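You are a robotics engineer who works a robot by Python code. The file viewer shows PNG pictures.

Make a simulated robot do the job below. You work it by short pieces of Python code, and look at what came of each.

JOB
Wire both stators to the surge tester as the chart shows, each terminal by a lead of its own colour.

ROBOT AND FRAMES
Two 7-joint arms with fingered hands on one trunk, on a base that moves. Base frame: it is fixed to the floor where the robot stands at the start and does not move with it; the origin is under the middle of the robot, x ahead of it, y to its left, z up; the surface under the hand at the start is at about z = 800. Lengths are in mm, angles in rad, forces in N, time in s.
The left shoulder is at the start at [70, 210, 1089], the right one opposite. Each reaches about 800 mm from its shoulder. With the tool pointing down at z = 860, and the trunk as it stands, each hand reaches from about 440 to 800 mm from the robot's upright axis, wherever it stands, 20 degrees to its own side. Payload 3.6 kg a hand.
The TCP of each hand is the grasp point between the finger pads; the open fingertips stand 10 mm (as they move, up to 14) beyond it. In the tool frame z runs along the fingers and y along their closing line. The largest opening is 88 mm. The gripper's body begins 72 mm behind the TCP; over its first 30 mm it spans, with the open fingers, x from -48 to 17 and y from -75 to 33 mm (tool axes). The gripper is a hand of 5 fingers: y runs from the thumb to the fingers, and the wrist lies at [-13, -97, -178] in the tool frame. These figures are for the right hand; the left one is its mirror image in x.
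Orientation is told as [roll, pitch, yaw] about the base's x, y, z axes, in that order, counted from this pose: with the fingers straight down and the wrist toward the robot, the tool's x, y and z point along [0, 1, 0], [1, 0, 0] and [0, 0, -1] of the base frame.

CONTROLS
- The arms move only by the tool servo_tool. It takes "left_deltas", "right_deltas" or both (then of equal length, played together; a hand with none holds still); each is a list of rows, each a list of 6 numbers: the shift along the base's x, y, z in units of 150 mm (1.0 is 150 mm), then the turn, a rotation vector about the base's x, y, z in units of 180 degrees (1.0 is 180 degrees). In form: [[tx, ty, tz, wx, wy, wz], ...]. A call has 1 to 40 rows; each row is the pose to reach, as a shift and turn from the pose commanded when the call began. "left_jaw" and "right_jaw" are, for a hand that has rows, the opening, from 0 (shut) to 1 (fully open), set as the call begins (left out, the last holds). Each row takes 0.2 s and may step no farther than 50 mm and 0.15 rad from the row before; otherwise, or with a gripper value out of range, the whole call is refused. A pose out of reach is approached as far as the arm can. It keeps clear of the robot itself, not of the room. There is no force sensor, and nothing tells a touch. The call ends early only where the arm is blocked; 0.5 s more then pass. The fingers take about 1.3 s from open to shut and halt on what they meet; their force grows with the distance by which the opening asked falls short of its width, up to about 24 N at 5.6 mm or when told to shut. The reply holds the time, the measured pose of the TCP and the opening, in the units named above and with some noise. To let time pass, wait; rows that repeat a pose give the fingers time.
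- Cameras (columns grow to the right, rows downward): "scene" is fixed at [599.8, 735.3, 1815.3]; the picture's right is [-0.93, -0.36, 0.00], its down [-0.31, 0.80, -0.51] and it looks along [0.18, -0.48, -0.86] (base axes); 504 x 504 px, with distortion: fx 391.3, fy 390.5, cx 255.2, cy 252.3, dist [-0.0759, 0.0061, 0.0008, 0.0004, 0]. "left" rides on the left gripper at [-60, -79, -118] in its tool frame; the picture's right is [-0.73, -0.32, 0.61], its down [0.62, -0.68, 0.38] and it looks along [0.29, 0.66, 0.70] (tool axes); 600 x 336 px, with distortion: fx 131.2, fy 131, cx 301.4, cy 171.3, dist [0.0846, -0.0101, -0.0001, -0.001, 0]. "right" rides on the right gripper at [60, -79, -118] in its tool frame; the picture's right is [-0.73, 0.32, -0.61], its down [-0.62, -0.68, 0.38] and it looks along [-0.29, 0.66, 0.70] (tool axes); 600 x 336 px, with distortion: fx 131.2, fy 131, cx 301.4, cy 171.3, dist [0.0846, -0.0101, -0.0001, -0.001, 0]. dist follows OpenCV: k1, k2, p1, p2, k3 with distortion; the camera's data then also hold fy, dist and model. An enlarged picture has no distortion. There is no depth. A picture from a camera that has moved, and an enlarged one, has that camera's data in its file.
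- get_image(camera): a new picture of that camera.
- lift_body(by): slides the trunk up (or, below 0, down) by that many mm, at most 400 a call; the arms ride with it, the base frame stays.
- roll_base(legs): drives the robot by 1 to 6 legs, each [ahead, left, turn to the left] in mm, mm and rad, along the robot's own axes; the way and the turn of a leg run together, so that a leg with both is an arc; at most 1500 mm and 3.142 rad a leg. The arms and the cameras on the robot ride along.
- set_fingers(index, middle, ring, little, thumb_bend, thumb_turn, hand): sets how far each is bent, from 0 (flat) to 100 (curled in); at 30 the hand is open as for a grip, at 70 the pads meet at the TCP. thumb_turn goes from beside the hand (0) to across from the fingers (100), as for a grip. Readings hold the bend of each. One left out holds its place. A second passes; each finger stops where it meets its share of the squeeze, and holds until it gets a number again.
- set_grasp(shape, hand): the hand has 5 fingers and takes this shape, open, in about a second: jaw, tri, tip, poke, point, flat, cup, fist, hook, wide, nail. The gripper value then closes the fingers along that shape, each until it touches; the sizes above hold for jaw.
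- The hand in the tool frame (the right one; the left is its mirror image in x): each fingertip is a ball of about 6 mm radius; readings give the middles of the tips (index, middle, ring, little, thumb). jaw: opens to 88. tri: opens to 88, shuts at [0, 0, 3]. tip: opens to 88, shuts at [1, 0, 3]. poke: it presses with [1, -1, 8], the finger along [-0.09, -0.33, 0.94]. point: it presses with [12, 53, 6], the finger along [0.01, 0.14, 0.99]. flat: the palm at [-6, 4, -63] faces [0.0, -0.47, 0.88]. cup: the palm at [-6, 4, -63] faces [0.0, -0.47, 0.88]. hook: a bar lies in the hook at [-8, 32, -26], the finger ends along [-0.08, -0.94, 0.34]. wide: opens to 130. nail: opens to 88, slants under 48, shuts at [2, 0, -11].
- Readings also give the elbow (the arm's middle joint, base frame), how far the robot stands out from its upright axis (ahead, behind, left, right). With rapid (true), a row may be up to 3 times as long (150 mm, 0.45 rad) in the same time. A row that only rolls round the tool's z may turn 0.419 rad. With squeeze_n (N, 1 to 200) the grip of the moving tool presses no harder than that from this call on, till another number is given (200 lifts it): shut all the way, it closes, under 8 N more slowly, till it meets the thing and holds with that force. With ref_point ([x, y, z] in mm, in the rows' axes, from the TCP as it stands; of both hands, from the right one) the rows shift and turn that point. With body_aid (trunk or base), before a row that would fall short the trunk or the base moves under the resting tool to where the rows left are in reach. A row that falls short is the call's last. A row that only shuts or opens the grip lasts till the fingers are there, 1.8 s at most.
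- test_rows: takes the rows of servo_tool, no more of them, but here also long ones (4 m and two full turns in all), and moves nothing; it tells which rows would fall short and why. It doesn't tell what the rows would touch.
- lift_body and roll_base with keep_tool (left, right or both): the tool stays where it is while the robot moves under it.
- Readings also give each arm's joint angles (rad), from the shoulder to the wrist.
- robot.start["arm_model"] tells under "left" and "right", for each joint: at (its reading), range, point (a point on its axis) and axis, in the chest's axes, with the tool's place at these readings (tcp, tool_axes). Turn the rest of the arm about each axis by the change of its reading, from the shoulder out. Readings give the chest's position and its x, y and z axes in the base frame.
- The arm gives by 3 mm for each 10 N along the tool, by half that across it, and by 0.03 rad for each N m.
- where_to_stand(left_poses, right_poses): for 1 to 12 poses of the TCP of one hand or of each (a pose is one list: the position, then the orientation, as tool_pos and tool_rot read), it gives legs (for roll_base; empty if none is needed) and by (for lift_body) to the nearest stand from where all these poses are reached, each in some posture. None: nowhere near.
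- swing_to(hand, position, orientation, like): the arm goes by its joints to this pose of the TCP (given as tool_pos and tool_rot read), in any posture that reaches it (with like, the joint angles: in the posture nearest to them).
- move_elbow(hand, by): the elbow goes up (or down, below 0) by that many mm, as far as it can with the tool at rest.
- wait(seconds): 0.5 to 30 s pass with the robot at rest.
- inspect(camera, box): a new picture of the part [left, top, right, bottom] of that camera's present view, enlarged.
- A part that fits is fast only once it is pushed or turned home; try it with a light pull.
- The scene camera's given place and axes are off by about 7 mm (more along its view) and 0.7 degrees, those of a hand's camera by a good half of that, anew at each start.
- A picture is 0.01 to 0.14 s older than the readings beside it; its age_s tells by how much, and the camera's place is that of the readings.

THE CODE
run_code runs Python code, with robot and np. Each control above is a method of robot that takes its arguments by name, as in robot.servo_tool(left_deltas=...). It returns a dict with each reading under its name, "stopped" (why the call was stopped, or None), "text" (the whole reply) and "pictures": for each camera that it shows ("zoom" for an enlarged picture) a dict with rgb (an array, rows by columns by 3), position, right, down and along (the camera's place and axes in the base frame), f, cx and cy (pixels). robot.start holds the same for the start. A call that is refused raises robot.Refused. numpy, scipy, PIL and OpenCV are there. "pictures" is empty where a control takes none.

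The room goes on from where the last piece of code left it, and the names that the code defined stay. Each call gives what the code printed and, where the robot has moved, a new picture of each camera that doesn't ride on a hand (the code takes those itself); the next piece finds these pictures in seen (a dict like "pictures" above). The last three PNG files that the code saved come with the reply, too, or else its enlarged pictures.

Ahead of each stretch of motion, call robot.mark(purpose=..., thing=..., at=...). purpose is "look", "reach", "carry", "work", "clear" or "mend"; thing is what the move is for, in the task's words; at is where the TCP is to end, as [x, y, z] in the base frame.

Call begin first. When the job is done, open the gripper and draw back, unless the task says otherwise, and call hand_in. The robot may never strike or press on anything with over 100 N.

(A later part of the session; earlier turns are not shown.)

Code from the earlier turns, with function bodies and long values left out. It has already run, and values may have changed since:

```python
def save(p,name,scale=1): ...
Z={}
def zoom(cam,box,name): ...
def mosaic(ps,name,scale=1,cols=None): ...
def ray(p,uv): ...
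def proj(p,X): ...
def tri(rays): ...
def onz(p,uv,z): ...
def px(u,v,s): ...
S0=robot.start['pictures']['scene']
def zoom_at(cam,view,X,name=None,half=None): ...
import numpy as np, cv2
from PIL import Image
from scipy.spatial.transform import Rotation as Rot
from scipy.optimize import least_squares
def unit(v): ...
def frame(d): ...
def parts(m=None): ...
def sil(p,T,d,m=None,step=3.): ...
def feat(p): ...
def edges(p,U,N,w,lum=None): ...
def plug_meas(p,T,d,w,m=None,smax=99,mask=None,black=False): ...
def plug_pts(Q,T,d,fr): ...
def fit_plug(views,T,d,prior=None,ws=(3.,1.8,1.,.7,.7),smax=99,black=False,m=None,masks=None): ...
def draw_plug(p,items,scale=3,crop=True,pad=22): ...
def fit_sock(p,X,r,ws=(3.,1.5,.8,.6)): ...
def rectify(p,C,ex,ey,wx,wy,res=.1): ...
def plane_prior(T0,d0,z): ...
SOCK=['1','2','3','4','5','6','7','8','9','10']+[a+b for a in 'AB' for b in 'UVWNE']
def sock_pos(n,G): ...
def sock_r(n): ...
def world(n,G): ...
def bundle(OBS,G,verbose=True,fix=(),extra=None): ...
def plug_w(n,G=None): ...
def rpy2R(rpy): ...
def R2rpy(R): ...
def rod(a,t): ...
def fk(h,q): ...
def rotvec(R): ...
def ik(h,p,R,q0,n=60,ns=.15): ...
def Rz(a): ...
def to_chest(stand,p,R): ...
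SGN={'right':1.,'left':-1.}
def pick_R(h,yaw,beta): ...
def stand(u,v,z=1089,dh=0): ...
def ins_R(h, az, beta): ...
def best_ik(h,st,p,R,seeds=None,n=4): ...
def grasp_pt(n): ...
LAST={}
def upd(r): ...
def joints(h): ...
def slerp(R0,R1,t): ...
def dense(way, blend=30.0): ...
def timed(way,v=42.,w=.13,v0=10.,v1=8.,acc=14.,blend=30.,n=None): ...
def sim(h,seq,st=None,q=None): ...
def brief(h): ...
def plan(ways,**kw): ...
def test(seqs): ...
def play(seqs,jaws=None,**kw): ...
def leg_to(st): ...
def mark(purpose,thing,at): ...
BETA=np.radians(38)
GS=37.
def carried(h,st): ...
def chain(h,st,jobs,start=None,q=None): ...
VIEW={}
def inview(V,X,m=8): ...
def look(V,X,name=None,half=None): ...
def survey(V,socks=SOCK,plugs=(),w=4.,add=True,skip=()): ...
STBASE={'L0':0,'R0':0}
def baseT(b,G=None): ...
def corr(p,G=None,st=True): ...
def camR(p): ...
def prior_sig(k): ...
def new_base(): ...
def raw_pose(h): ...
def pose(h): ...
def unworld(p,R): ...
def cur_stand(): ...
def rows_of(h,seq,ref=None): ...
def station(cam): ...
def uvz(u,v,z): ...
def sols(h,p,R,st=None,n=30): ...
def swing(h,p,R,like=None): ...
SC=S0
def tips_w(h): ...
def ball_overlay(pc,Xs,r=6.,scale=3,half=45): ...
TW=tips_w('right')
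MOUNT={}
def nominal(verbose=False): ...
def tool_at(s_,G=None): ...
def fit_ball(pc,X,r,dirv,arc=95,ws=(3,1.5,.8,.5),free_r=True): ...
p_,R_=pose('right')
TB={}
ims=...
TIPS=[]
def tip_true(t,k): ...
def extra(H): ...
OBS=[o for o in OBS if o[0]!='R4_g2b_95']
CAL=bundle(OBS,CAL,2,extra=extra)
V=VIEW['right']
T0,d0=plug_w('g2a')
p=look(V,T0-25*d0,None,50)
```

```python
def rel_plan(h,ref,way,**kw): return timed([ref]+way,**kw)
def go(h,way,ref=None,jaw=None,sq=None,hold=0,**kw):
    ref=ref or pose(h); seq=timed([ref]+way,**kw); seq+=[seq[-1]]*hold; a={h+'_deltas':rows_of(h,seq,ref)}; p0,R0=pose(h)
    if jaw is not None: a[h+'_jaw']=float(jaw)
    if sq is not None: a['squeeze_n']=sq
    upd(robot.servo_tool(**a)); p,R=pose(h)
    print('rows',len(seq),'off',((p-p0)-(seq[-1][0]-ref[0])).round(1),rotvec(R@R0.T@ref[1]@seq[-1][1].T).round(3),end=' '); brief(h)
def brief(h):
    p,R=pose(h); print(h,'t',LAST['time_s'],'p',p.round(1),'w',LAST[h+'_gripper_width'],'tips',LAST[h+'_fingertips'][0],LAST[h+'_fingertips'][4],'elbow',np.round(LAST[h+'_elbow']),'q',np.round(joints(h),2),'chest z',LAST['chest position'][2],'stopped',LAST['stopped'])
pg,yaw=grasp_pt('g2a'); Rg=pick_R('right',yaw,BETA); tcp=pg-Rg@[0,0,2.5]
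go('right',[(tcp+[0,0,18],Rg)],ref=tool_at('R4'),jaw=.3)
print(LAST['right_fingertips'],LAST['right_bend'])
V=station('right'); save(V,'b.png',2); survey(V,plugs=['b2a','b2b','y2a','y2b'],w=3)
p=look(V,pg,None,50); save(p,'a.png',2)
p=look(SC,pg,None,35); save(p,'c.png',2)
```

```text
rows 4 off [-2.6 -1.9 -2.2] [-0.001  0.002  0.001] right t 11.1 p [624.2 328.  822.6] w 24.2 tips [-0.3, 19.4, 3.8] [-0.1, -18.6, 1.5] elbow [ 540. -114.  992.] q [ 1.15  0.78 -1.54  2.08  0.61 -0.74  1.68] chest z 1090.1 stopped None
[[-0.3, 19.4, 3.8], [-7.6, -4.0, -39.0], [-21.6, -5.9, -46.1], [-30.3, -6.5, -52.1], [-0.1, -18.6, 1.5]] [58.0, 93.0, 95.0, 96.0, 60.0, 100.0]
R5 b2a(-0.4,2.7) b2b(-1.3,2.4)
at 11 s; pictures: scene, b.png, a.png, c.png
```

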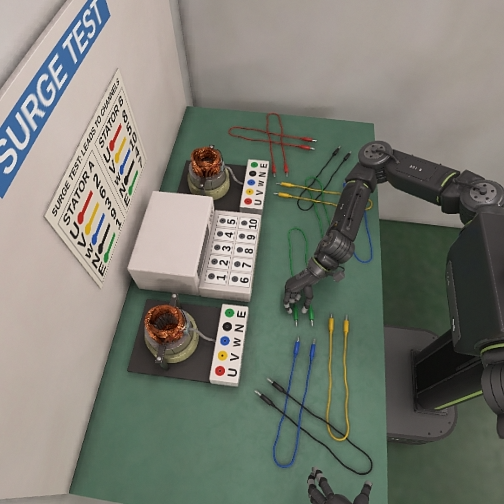

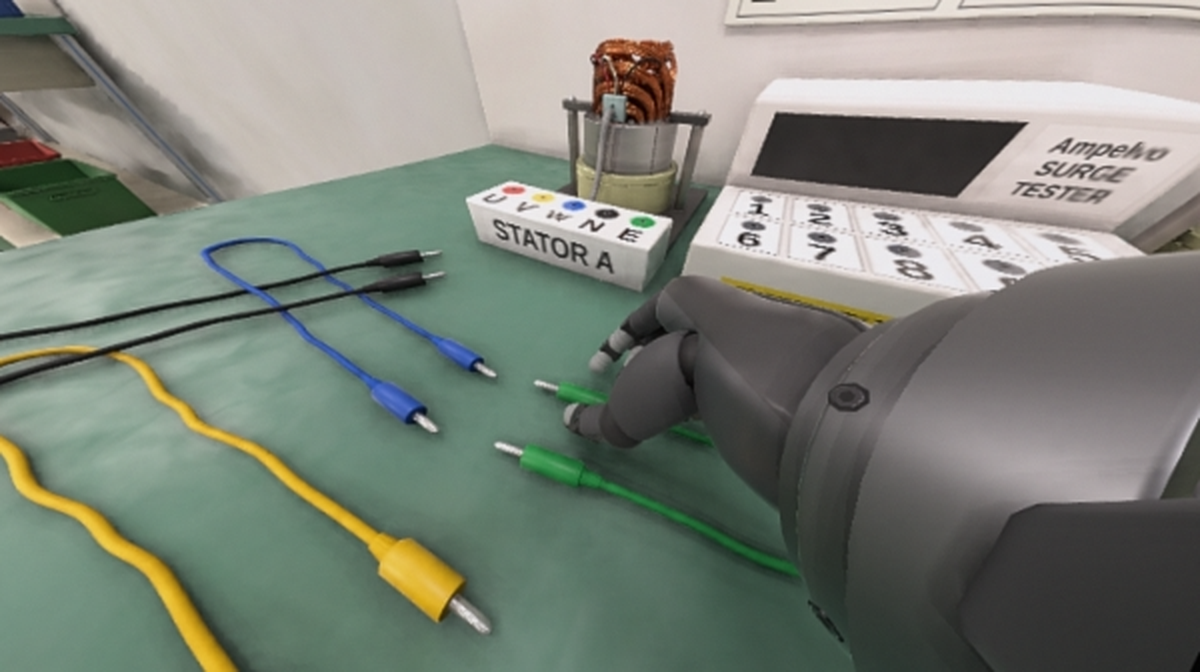

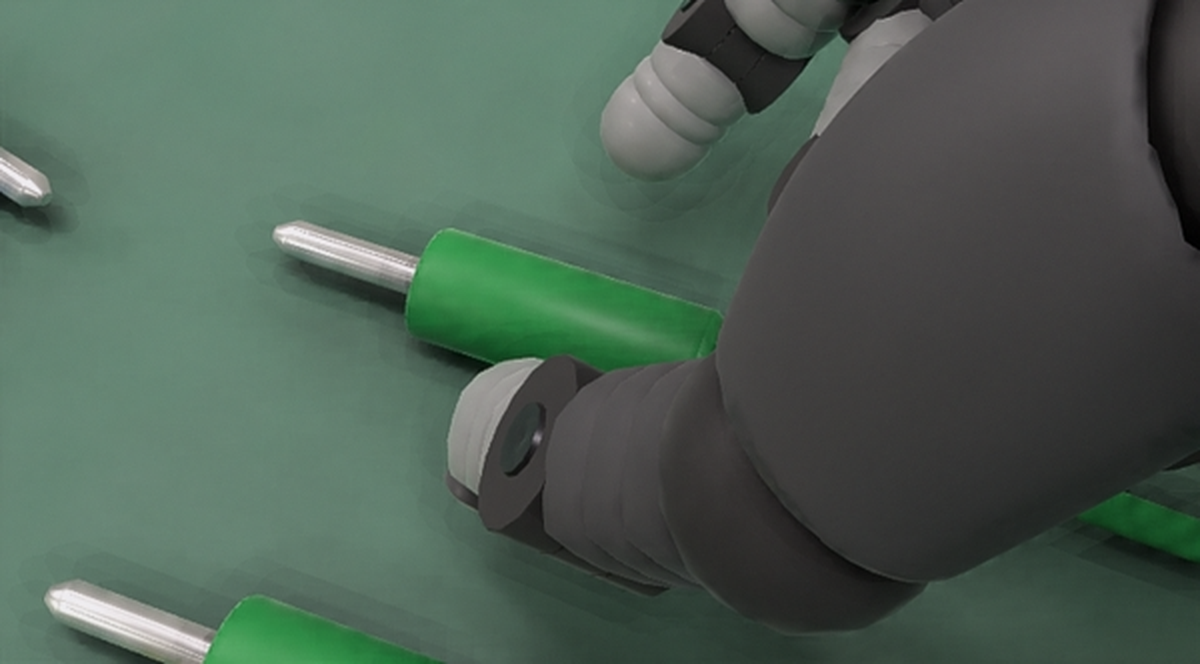

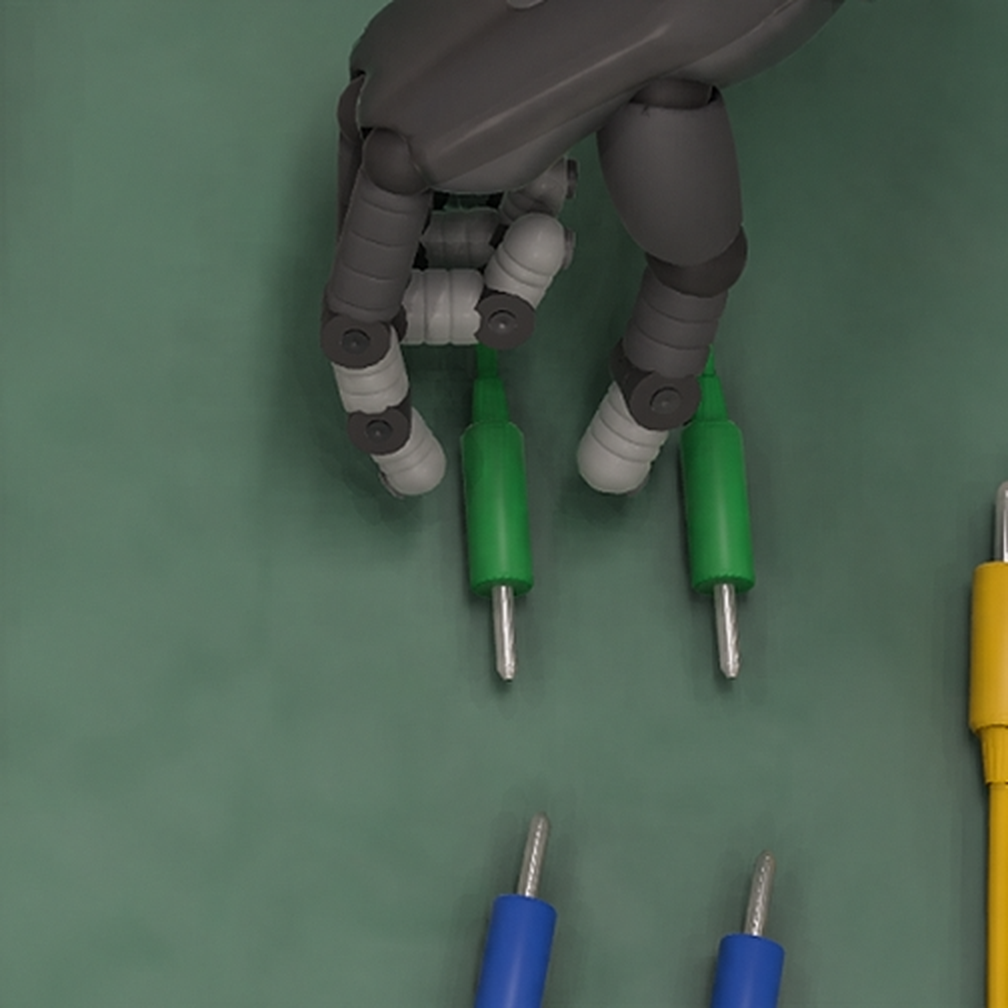

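```python
lib=r'''
TEXV={n:('tester' if n[0].isdigit() else 's'+n[0]) for n in SOCK}
def synth(pc,n,X,half=16.):
    C=X+np.array([[a,b,0] for a in(-half,half) for b in(-half,half)]); U=proj(pc,C); lo=np.floor(U.min(0)).astype(int); hi=np.ceil(U.max(0)).astype(int)
    ss=3; gx,gy=np.meshgrid(lo[0]+(np.arange((hi[0]-lo[0])*ss)+.5)/ss-.5,lo[1]+(np.arange((hi[1]-lo[1])*ss)+.5)/ss-.5)
    D=np.stack([(gx-pc['cx'])/pc['f'],(gy-pc['cy'])/pc['f'],np.ones_like(gx)],-1)@camR(pc).T
    W=pc['position']+D*((X[2]-pc['position'][2])/D[...,2])[...,None]; m=(np.linalg.norm((W-X)[...,:2],axis=-1)<half)
    src=corr(Z[TEXV[n]]); uv=proj(src,(W-X+sock_pos(n,CAL)).reshape(-1,3)).astype(np.float32).reshape(gx.shape+(2,))
    I=cv2.remap(src['rgb'],uv[...,0],uv[...,1],cv2.INTER_LINEAR); sz=tuple(int(x) for x in hi-lo)
    return cv2.resize(I,sz,interpolation=cv2.INTER_AREA),cv2.resize(m.astype(np.float32),sz,interpolation=cv2.INTER_AREA)>.9,lo
def find_sock(pc,n,srch=6.):
    X=sock_pos(n,CAL); dist=(X-pc['position'])@pc['along']; w=int(np.ceil(srch*pc['f']/dist*1.3))+2
    if abs((X-pc['position'])[2])/np.linalg.norm(X-pc['position'])<.15: return None
    Tm,m,lo=synth(pc,n,X,13. if n[0].isdigit() else 16.)
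    if m.sum()<60: return None
    B=cv2.copyMakeBorder(pc['rgb'],400,400,400,400,cv2.BORDER_REPLICATE); x0,y0=lo-w+400
    if min(x0,y0)<0: return None
    I=B[y0:y0+Tm.shape[0]+2*w,x0:x0+Tm.shape[1]+2*w]
    if I.shape[0]<Tm.shape[0]+2*w or I.shape[1]<Tm.shape[1]+2*w: return None
    S=np.nan_to_num(cv2.matchTemplate(I.astype(np.float32),Tm.astype(np.float32),cv2.TM_CCOEFF_NORMED,mask=m.astype(np.float32)),nan=-1,posinf=-1,neginf=-1)
    j,i=np.unravel_index(S.argmax(),S.shape); u=proj(pc,X)+[i-w,j-w]
    if S.max()<.45 or not(0<u[0]<pc['rgb'].shape[1] and 0<u[1]<pc['rgb'].shape[0]): return None
    f=fit_sock(pc,onz(pc,u,X[2]),sock_r(n),(1.5,.8,.6))
    if not f: return None
    return f[0],float(S.max()),f[3],f[2]/sock_r(n),np.linalg.norm(f[0]-u)
def survey(V,socks=SOCK,plugs=(),w=5.,skip=(),quiet=False,maxd=520):
    st=V['station']; done=set(skip); out=[]; new=[]; Vc=corr(V)
    for n in socks:
        X=sock_pos(n,CAL)
        if n in done or not inview(Vc,X) or np.linalg.norm(X-Vc['position'])>maxd: continue
        nm='%s_s%s_%d'%(st,n,len(Z)); p=look(V,X,nm,55); pc=corr(p)
        for m in socks:
            Y=sock_pos(m,CAL)
            if m in done or not inview(pc,Y,30): continue
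            done.add(m); f=find_sock(pc,m,w)
            if f and f[1]>.7 and f[2]>=48 and abs(f[3]-1)<.07 and f[4]<2.5:
                new.append((nm,m,f[0],.45)); out.append(m)
        done.add(n)
    for n in plugs:
        T0,d0=plug_w(n)
        if not inview(Vc,T0-30*d0,15): continue
        nm='%s_%s_%d'%(st,n,len(Z)); p=look(V,T0-30*d0,nm,55); pc=corr(p)
        try: T,d,q=fit_plug([pc],T0,d0,lambda T,d:np.r_[(T-T0)/3,(d-d0)/.01],ws=(w*.7,w*.45,1.5,1.,.7),black=n[0]=='k')
        except Exception as ex: continue
        if q[0][1]>.62*q[0][2] and q[0][2]>70 and np.linalg.norm(d-d0)<.04:
            out.append(n); new+=[(nm,(n,s_),proj(pc,T-s_*d),1.2) for s_ in (10,40)]
    if not quiet: print(st,'saw',*out)
    return new
def locate(V,obs,quiet=False):
    k='st:'+V['station']; sg=np.array([2,2,2,.004,.004,.004])
    def raw(x):
        H=dict(CAL); H[k]=x; return np.array([(proj(corr(Z[v],H),world(n,H))-u)/s for v,n,u,s in obs])
    if not obs: return tool_at(V['station'])
    def res(x):
        e=raw(x); return np.r_[(e/(1+(e**2).sum(1,keepdims=True)/c)**.4).ravel(),x/sg]
    x=CAL[k]
    for c in (400,9): s=least_squares(res,x,x_scale=sg); x=s.x
    CAL[k]=x; e=np.linalg.norm(raw(x),axis=1); p,R=tool_at(V['station']); C=np.linalg.inv(s.jac.T@s.jac); l=p-corr(V)['position']; Jt=np.c_[np.eye(3),-np.array([[0,-l[2],l[1]],[l[2],0,-l[0]],[-l[1],l[0],0]])]
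    if not quiet: print('  locate: true-reading',(p-pose(V['cam'])[0]).round(1),rotvec(R@pose(V['cam'])[1].T).round(4),'sd',np.sqrt(np.diag(Jt@C@Jt.T)).round(2),'res',np.median(e).round(1),e.max().round(1))
    V['obs']=[o for o,x_ in zip(obs,e) if x_<4]
    return p,R
'''
open('lib8.py','w').write(lib); exec(lib)
ob=survey(V,plugs=['b2a','b2b','y2a','g2a','g2b']); ref=locate(V,ob)
print('aim',tcp+[0,0,18],'true',ref[0], 'tool err',(ref[0]-tcp-[0,0,18])@Rg)
pf,Rf=ref; TW=pf+np.array([tip_true(LAST['right_fingertips'][k],k) for k in (0,4)])@Rf.T; ims=[]
for VV in (SC,V):
    for k,r_ in ((0,5.6),(1,7.)):
        p=look(VV,TW[k],'tip5_%s_%d'%(VV['cam'],k),35 if VV is SC else 45); ims+=ball_overlay(corr(p),[TW[k]],r_,half=60)
mosaic(ims,'a.png',1,2)
```

```text
R5 saw 1 2 6 7 3 4 8 5 9 AU AV AW AN AE b2a b2b y2a g2a g2b
  locate: true-reading [ 1.2  2.4 -2.2] [-0.0014 -0.001   0.0021] sd [0.06 0.09 0.13] res 0.5 7.1
aim [627.24065867 331.45199997 822.27019372] true [625.41127951 330.44963756 820.36442938] tool err [-1.38824227 -2.06808157  1.33383593]
at 11 s; pictures: a.png
```

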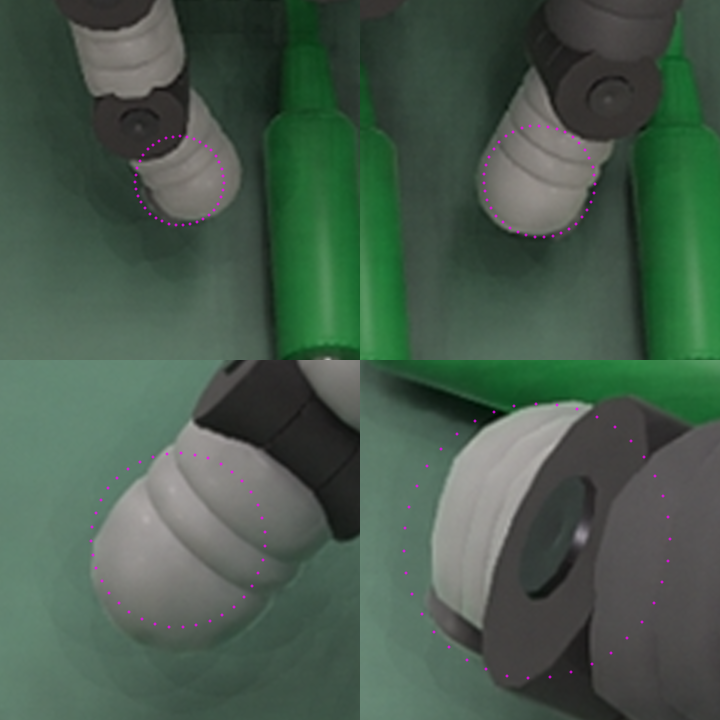

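```python
OBS+=V['obs']
tcp=pg-Rg@[0,0,2.5]+[0,0,.9]
go('right',[(tcp,Rg)],ref=ref,v0=6,v1=3,acc=6)
V=station('right'); ob=survey(V,plugs=['b2a','b2b','g2a','g2b']); ref=locate(V,ob); print('err',(ref[0]-tcp).round(2),((ref[0]-tcp)@Rg).round(2),'tcp above table',ref[0][2]-CAL['zt'][0])
save(look(V,pg,None,50),'a.png',2); save(look(SC,pg,None,35),'c.png',2); VL=station('left'); save(look(VL,pg,None,40),'b.png',2)
```

```text
rows 3 off [2.5 1.7 3.2] [-0.001 -0.001  0.003] right t 12.1 p [628.5 330.7 810.6] w 26.6 tips [-0.3, 19.4, 3.8] [-0.3, -20.2, 3.1] elbow [ 540. -109.  986.] q [ 1.14  0.77 -1.56  2.04  0.58 -0.71  1.69] chest z 1090.5 stopped None
R6 saw 1 2 6 7 3 4 8 5 9 AU AV AW AN AE b2a b2b g2a g2b
  locate: true-reading [-0.5  1.  -3.5] [-0.001  -0.001   0.0027] sd [0.06 0.09 0.12] res 0.5 1.6
err [0.81 0.28 1.92] [ 1.15  0.86 -1.54] tcp above table 10.840703148992588
at 12 s; pictures: scene, a.png, c.png, b.png
```

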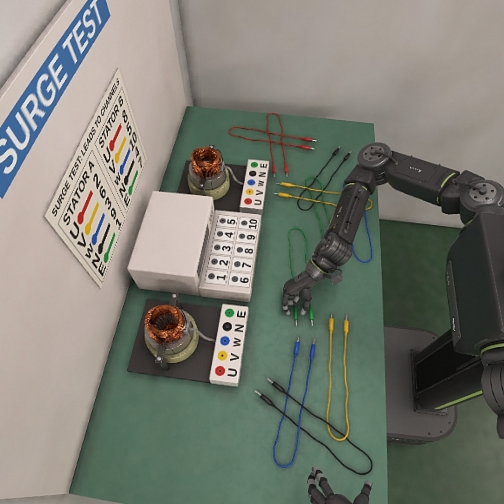

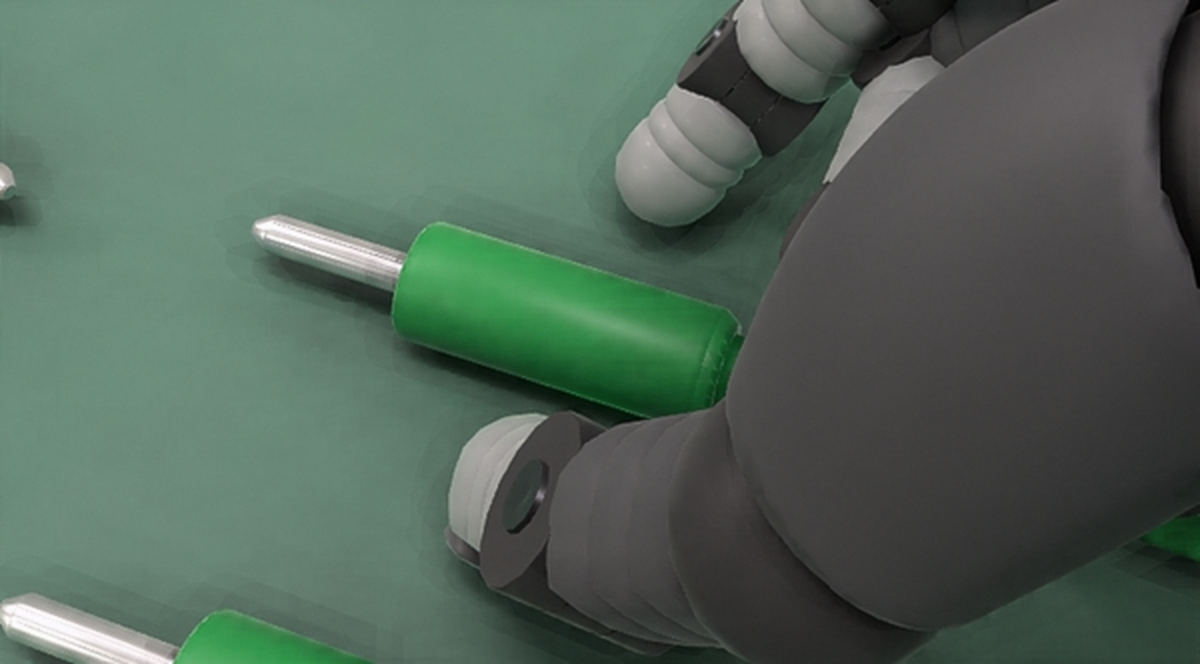

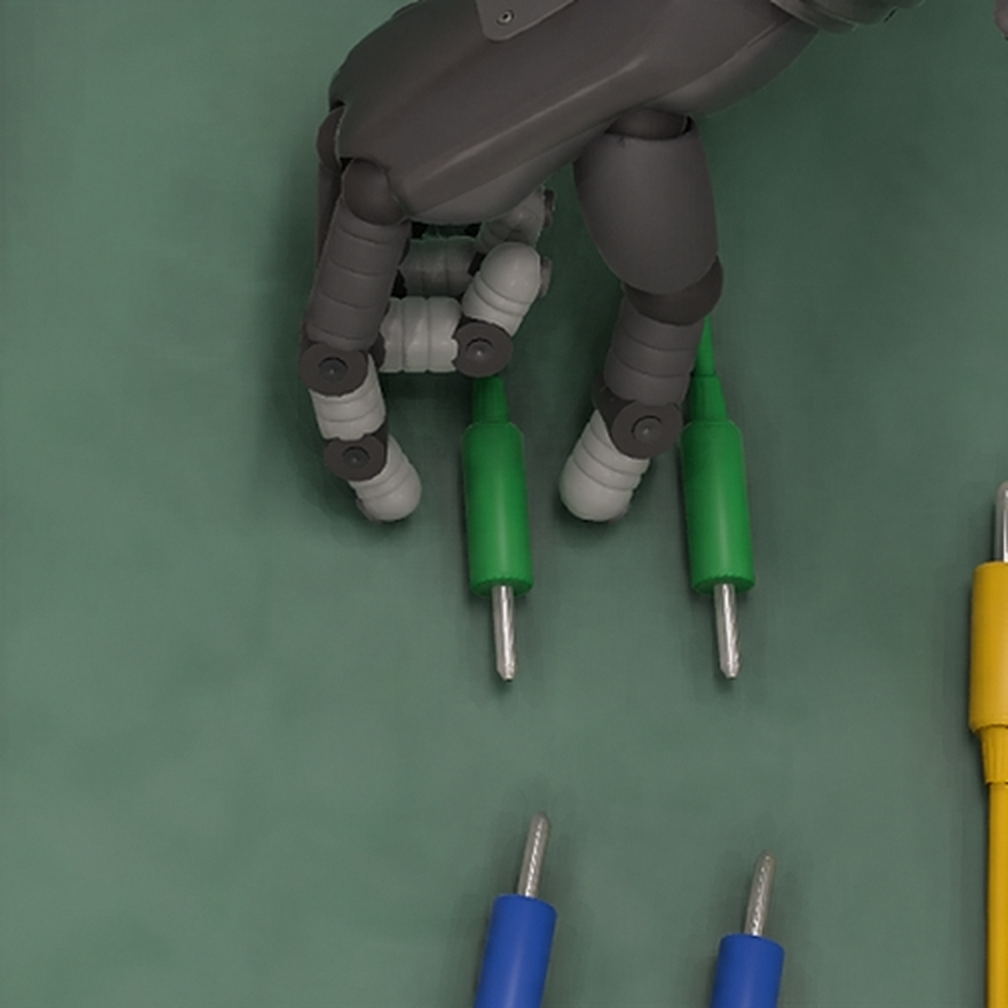

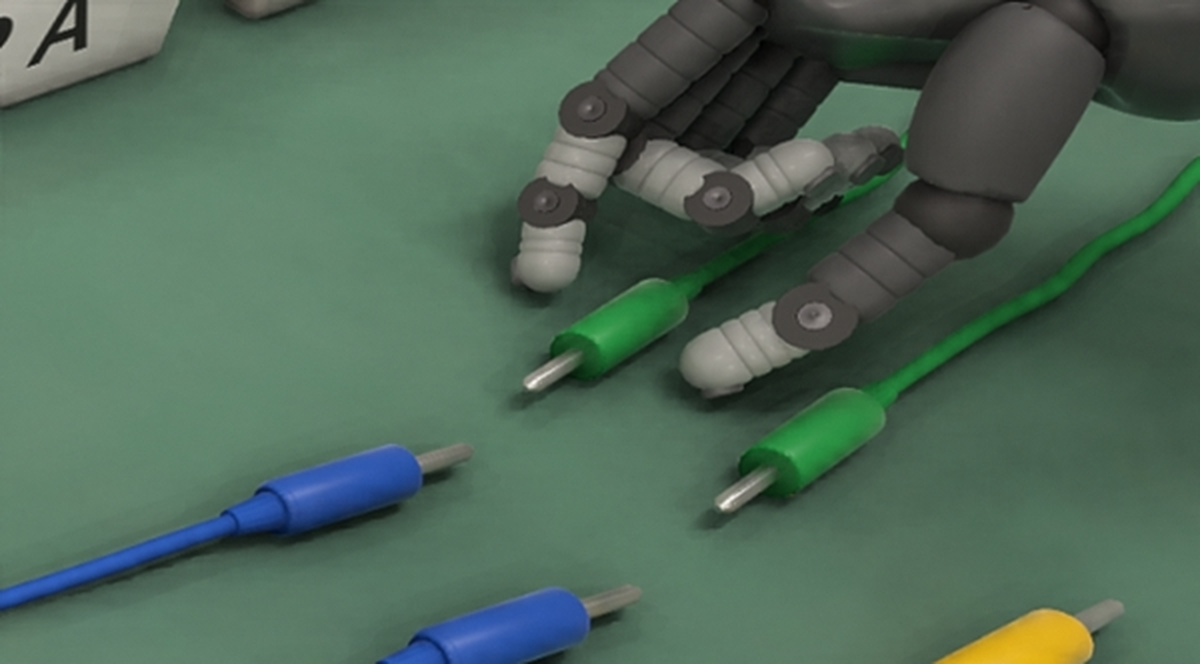

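```python
OBS+=V['obs']
obL=survey(VL,plugs=['b2a','b2b','y2a','y2b','g2b'],maxd=700); locate(VL,obL); OBS+=VL['obs']
def meas_tips(h,ref,views,add=None,show='a.png'):
    pf,Rf=ref; ims=[]; out=[]
    for k,dv,r0 in ((0,[0,-.4,.9],5.8),(4,[0,.5,.85],7.)):
        X0=pf+Rf@np.array(LAST[h+'_fingertips'][k]); rs=[]; ob=[]
        for VV in views:
            if VV['cam']==h and k==4: continue
            nm='tip_%d'%len(Z); pc=corr(look(VV,X0,nm,35 if VV is SC else 45)); X,r_,n=fit_ball(pc,X0,r0,Rf@np.array(dv),ws=(2,1.2,.8,.5)); ims+=ball_overlay(pc,[X],r_,half=60); rs.append(ray(pc,proj(pc,X))); ob.append((nm,proj(pc,X),VV['cam']))
        X,e=tri(rs); print(k,'tool',((X-pf)@Rf).round(1),'read',LAST[h+'_fingertips'][k],e,'above table',round(X[2]-CAL['zt'][0],1)); out.append((X,ob))
    mosaic(ims,show,1,3); return out
mt=meas_tips('right',ref,[SC,VL,V])
```

```text
L7 saw 1 2 3 4 5 6 7 8 9 10 AV AW AN AE AU b2a b2b y2a y2b g2b
  locate: true-reading [-1.9  1.9  0.8] [ 0.0005 -0.0007 -0.0013] sd [0.46 0.33 0.42] res 0.2 0.8
0 tool [-1.1 20.2  2.7] read [-0.3, 19.4, 3.8] [0.3, 0.4, 0.6] above table 8.1
4 tool [ -0.3 -20.2   1.8] read [-0.3, -20.2, 3.1] [0.0, 0.0] above table 9.2
at 12 s; pictures: a.png
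```

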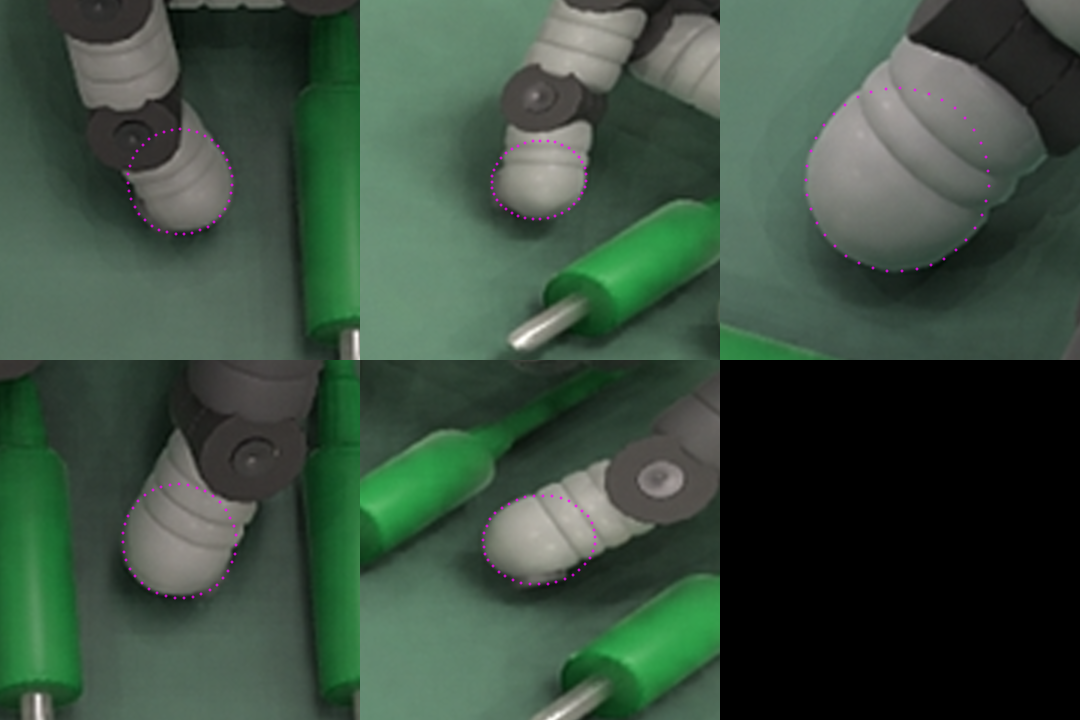

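```python
CMD={}
go('right',[(ref[0]+[0,0,-2.2]-.6*Rg[:,1],ref[1])],ref=ref,v0=3,v1=3,acc=6)
go('right',[pose('right')],jaw=0.)
print(LAST['right_fingertips'],LAST['right_bend'])
V=station('right'); ob=survey(V,plugs=['b2a','b2b','g2b']); ref=locate(V,ob); print('tcp above table',ref[0][2]-CAL['zt'][0])
save(look(V,pg,None,50),'a.png',2); save(look(SC,pg,None,35),'c.png',2); save(look(VL,pg,None,40),'b.png',2)
```

```text
rows 1 off [ 0.8 -0.3  1.7] [ 0.    -0.001  0.   ] right t 12.9 p [628.7 330.2 810.1] w 27.8 tips [-0.3, 19.4, 3.8] [1.0, -19.6, 1.8] elbow [ 537. -110.  990.] q [ 1.13  0.77 -1.56  2.04  0.57 -0.7   1.69] chest z 1090.6 stopped None
rows 1 off [ 0.5 -0.8 -0.4] [ 0.001 -0.004  0.003] right t 13.7 p [629.2 329.4 809.7] w 15.4 tips [1.8, 15.5, 3.8] [0.7, -14.4, 2.8] elbow [ 538. -112.  987.] q [ 1.13  0.77 -1.56  2.04  0.57 -0.7   1.69] chest z 1090.6 stopped None
[[1.8, 15.5, 3.8], [-6.7, -2.8, -39.4], [-21.6, -5.9, -46.1], [-30.3, -6.5, -52.1], [0.7, -14.4, 2.8]] [61.0, 93.0, 95.0, 96.0, 63.0, 100.0]
R8 saw 1 2 6 7 3 4 8 5 9 AU AV AW AN AE b2a b2b g2b
  locate: true-reading [-0.6  2.  -3.1] [-0.0009 -0.0001 -0.001 ] sd [0.06 0.1  0.12] res 0.4 1.8
tcp above table 10.329352188867347
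at 14 s; pictures: scene, a.png, c.png, b.png
```

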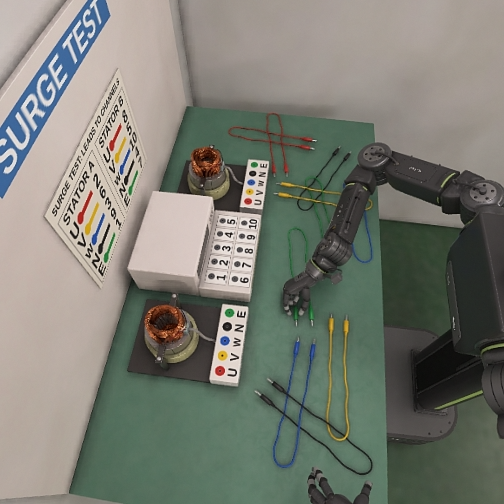

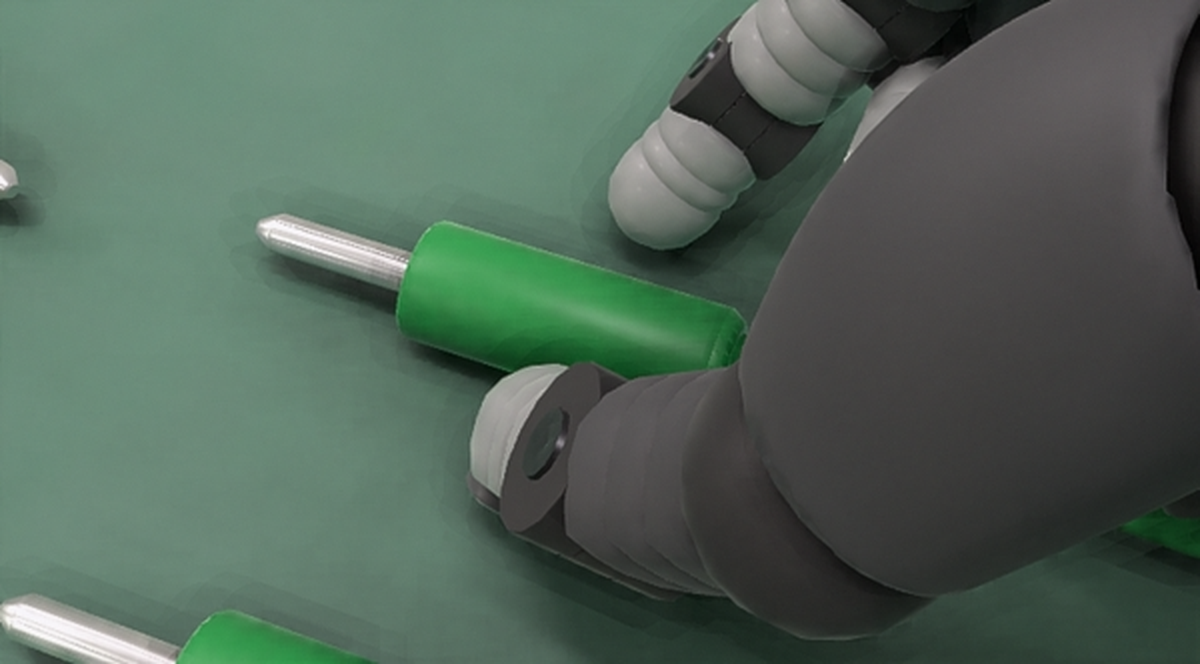

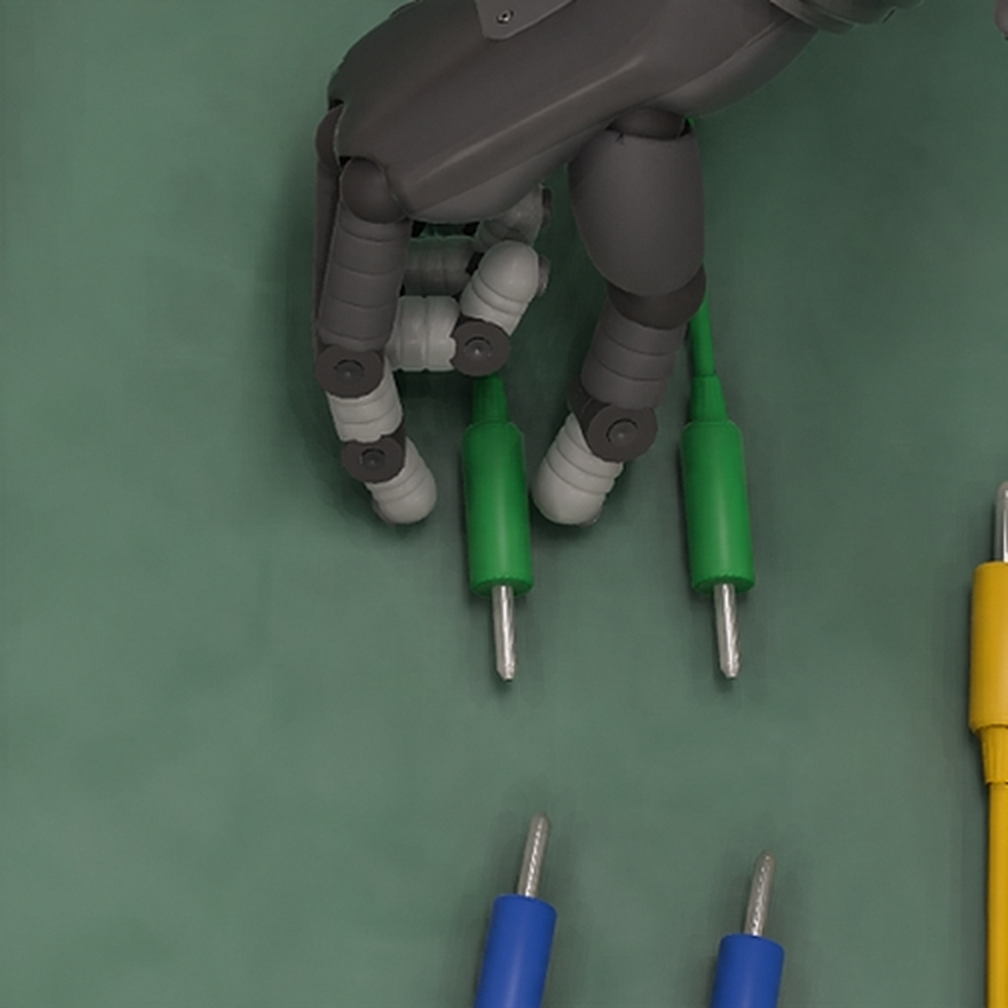

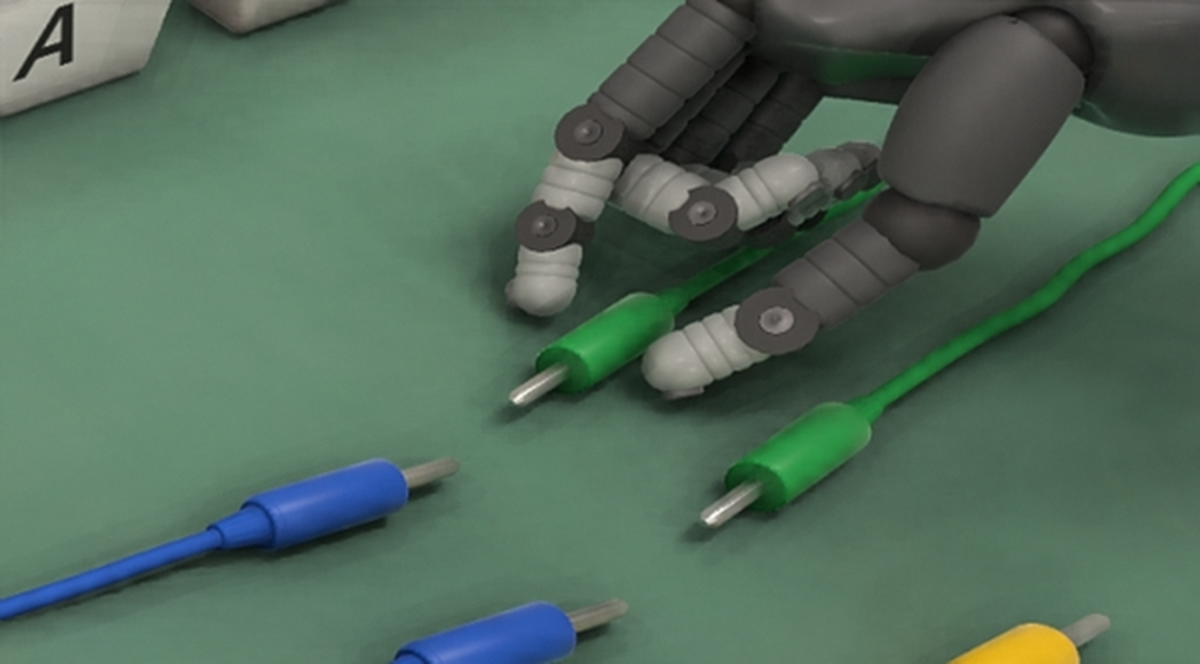

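```python
go('right',[(ref[0]+[0,0,3.2],ref[1])],ref=ref,jaw=0.,hold=2)
print(LAST['right_fingertips'],LAST['right_bend'])
V=station('right'); ob=survey(V,plugs=['b2a','b2b','g2b']); ref=locate(V,ob); print('tcp above table',ref[0][2]-CAL['zt'][0])
save(look(V,pg,None,50),'a.png',2); save(look(SC,pg,None,35),'c.png',2); save(look(VL,pg,None,40),'b.png',2)
```

```text
rows 3 off [-2.4  0.5 -2. ] [-0.001  0.004 -0.002] right t 14.9 p [626.8 329.9 810.9] w 2.9 tips [1.8, 8.5, 4.4] [1.0, -8.2, 2.1] elbow [ 538. -112.  987.] q [ 1.13  0.77 -1.56  2.05  0.57 -0.71  1.69] chest z 1090.5 stopped None
[[1.8, 8.5, 4.4], [-7.0, -3.6, -45.3], [-21.3, -6.3, -49.6], [-30.1, -5.6, -56.2], [1.0, -8.2, 2.1]] [66.0, 97.0, 98.0, 99.0, 68.0, 100.0]
R9 saw 1 2 6 7 3 4 8 5 9 AU AV AW AN AE b2a b2b g2b
  locate: true-reading [-0.1  1.4 -3.9] [-0.0028 -0.0006  0.0005] sd [0.07 0.1  0.12] res 0.5 2.0
tcp above table 10.78459512251436
at 15 s; pictures: scene, a.png, c.png, b.png
```

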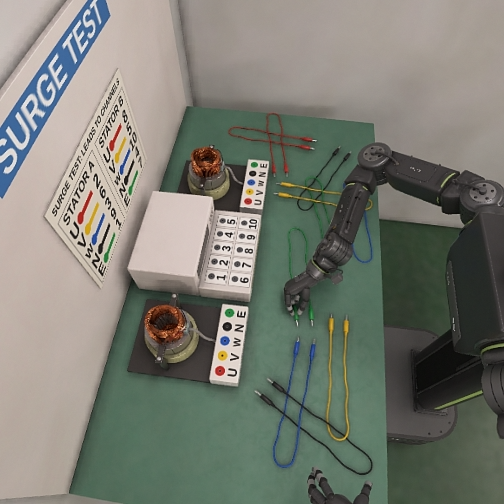

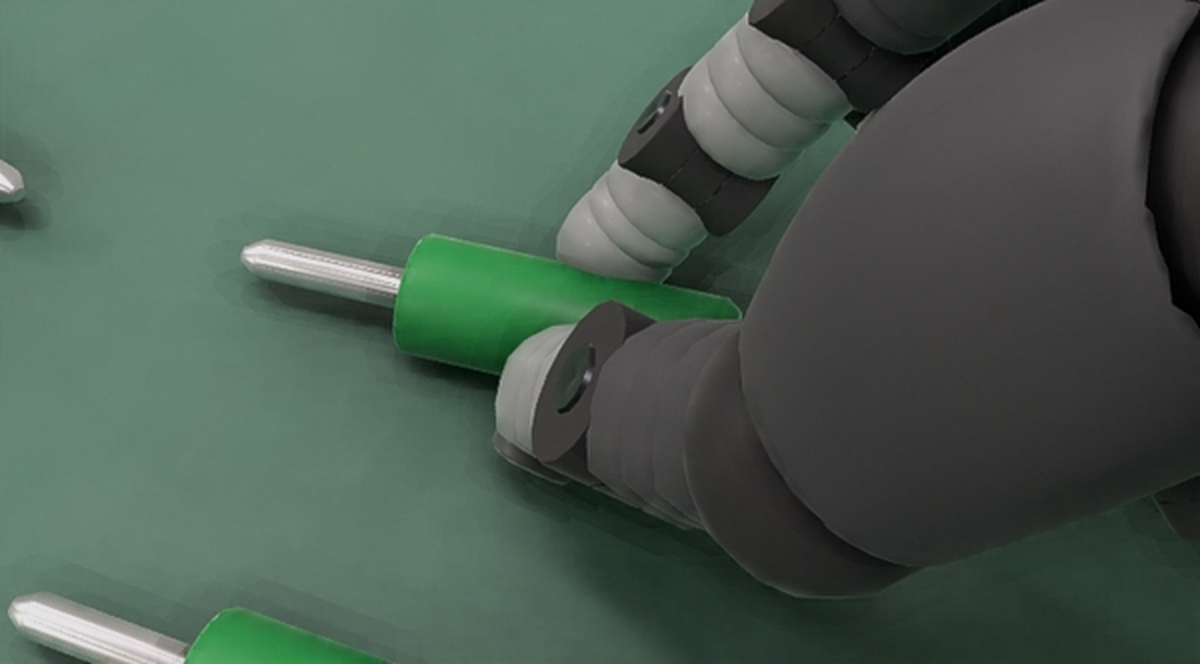

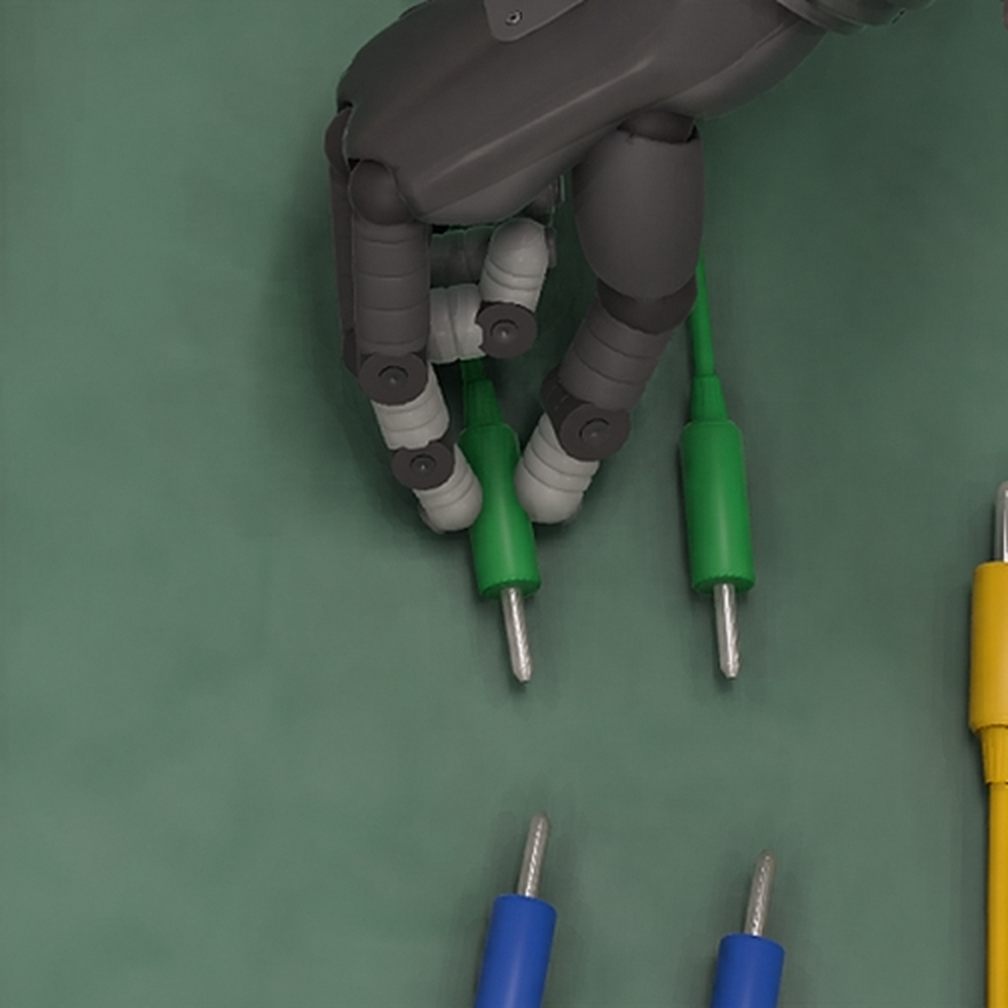

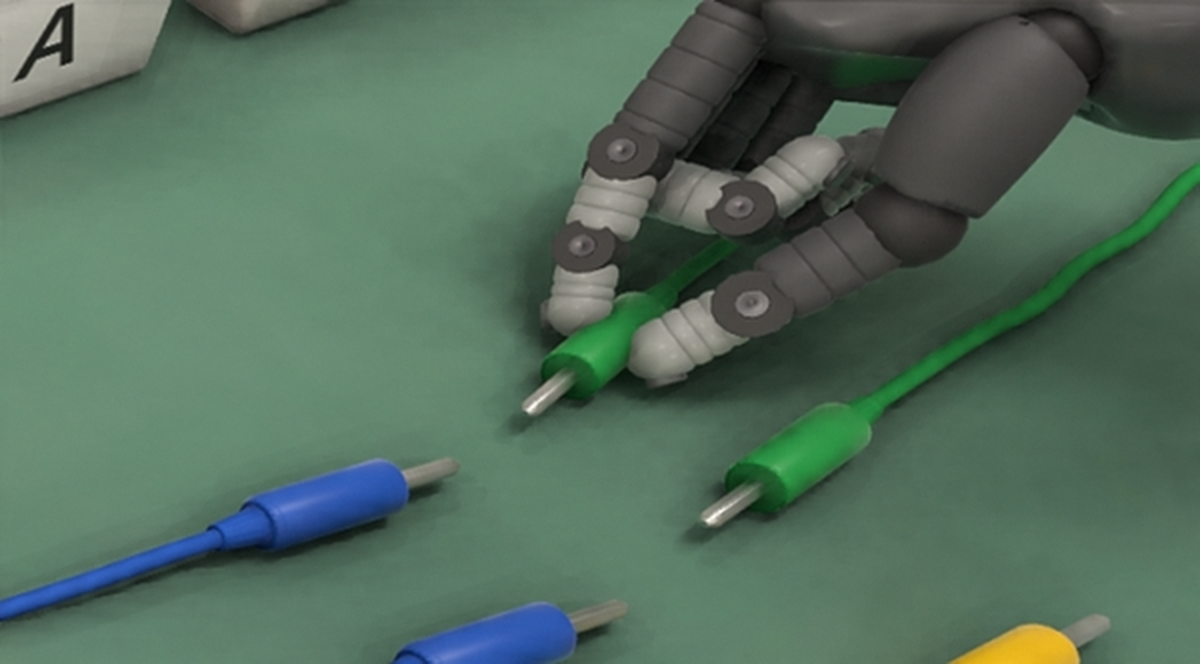

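```python
HELD={}
def held0(h): 
    d=np.array([SGN[h]*np.cos(BETA),0,np.sin(BETA)]); return np.array([0,0,3.])+GS*d,d
def fit_held(h,ref,views,init=None,col='g',show='a.png',ws=(4,2.5,1.5,1.,.7,.7),smax=31):
    p,R=ref; Tt,dt=init or HELD.get(h) or held0(h); T0,d0=p+R@Tt,R@dt; pcs=[]
    for VV in views: pcs.append(corr(look(VV,T0-20*d0,None,35 if VV is SC else 42)))
    C=p+R@np.array([0,0,3.])
    def prior(T,d):
        e=np.cross(C-T,d); return np.r_[(T-T0)/10,(d-d0)/.3,(e@np.cross(R[:,1],d))/1.5,(e@R[:,1])/3]
    T,d,q=fit_plug(pcs,T0,d0,prior,ws,smax,black=col=='k')
    Tt,dt=(T-p)@R,d@R; s=(Tt-[0,0,3])@dt; c=Tt-s*dt
    print('  held: tip',Tt.round(1),'beta',round(np.degrees(np.arctan2(dt[2],SGN[h]*dt[0])),1),'skew',round(np.degrees(np.arcsin(dt[1])),1),'s',round(s,1),'centre',c.round(1),q)
    if show: mosaic([draw_plug(pc,[(T,d)],2,pad=30)[:600,:700] for pc in pcs],show)
    HELD[h]=(Tt,dt); return T,d
T,d=fit_held('right',ref,[SC,VL,V]); print(T-[0,0,CAL['zt'][0]],d)
```

```text
held: tip [27.2 -2.4 27.5] beta 38.6 skew -4.1 s 36.6 centre [-1.4  0.2  4.7] [(0.47, 66, 69), (0.5, 46, 57), (0.47, 56, 67)]
[610.49157154 366.23007295   5.7882757 ] [-0.42906299  0.90319151 -0.01224902]
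at 15 s; pictures: none, as the robot has not moved
```

```python
OBS+=V['obs']
mark('carry','green lead, first plug to channel 1',sock_pos('1',CAL)+[0,0,20])
go('right',[(ref[0]+[0,0,60],ref[1])],ref=ref,v0=4,acc=5,v=25)
print(LAST['right_fingertips'],LAST['right_bend'])
V=station('right'); ob=survey(V,plugs=['b2a','b2b']); ref=locate(V,ob); VL=station('left'); locate(VL,survey(VL,maxd=700,plugs=['b2a','b2b','y2a']))
save(look(V,ref[0],None,50),'b.png',2); save(look(VL,ref[0],None,40),'c.png',2)
T,d=fit_held('right',ref,[SC,VL,V])
```

```text
rows 6 off [ 0.4  0.3 -0.8] [-0. -0.  0.] right t 16.7 p [627.2 330.2 870.1] w 3.9 tips [1.8, 8.3, 4.7] [0.1, -9.0, 3.4] elbow [ 550. -113. 1020.] q [ 1.26  0.79 -1.52  2.13  0.74 -0.8   1.67] chest z 1090.6 stopped None
[[1.8, 8.3, 4.7], [-6.8, -2.2, -49.4], [-21.5, -4.1, -55.3], [-31.3, -4.2, -60.9], [0.1, -9.0, 3.4]] [66.0, 100.0, 100.0, 100.0, 67.0, 100.0]
R10 saw 1 2 6 7 3 4 8 AU AV AW AN AE b2a b2b
  locate: true-reading [-0.   0.7 -2.3] [-0.0028 -0.0003  0.0005] sd [0.11 0.16 0.22] res 0.4 1.1
L11 saw 1 2 3 4 5 6 7 8 9 10 AV AW AN AE AU b2a b2b y2a
  locate: true-reading [-2.1  1.8  0.9] [ 0.0002 -0.0004 -0.0011] sd [0.56 0.34 0.51] res 0.2 0.7
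  held: tip [27.9 -2.4 26.7] beta 36.8 skew -4.0 s 36.6 centre [-1.4  0.1  4.8] [(0.5, 65, 69), (0.5, 53, 54), (0.41, 48, 69)]
at 17 s; pictures: scene, b.png, c.png
```

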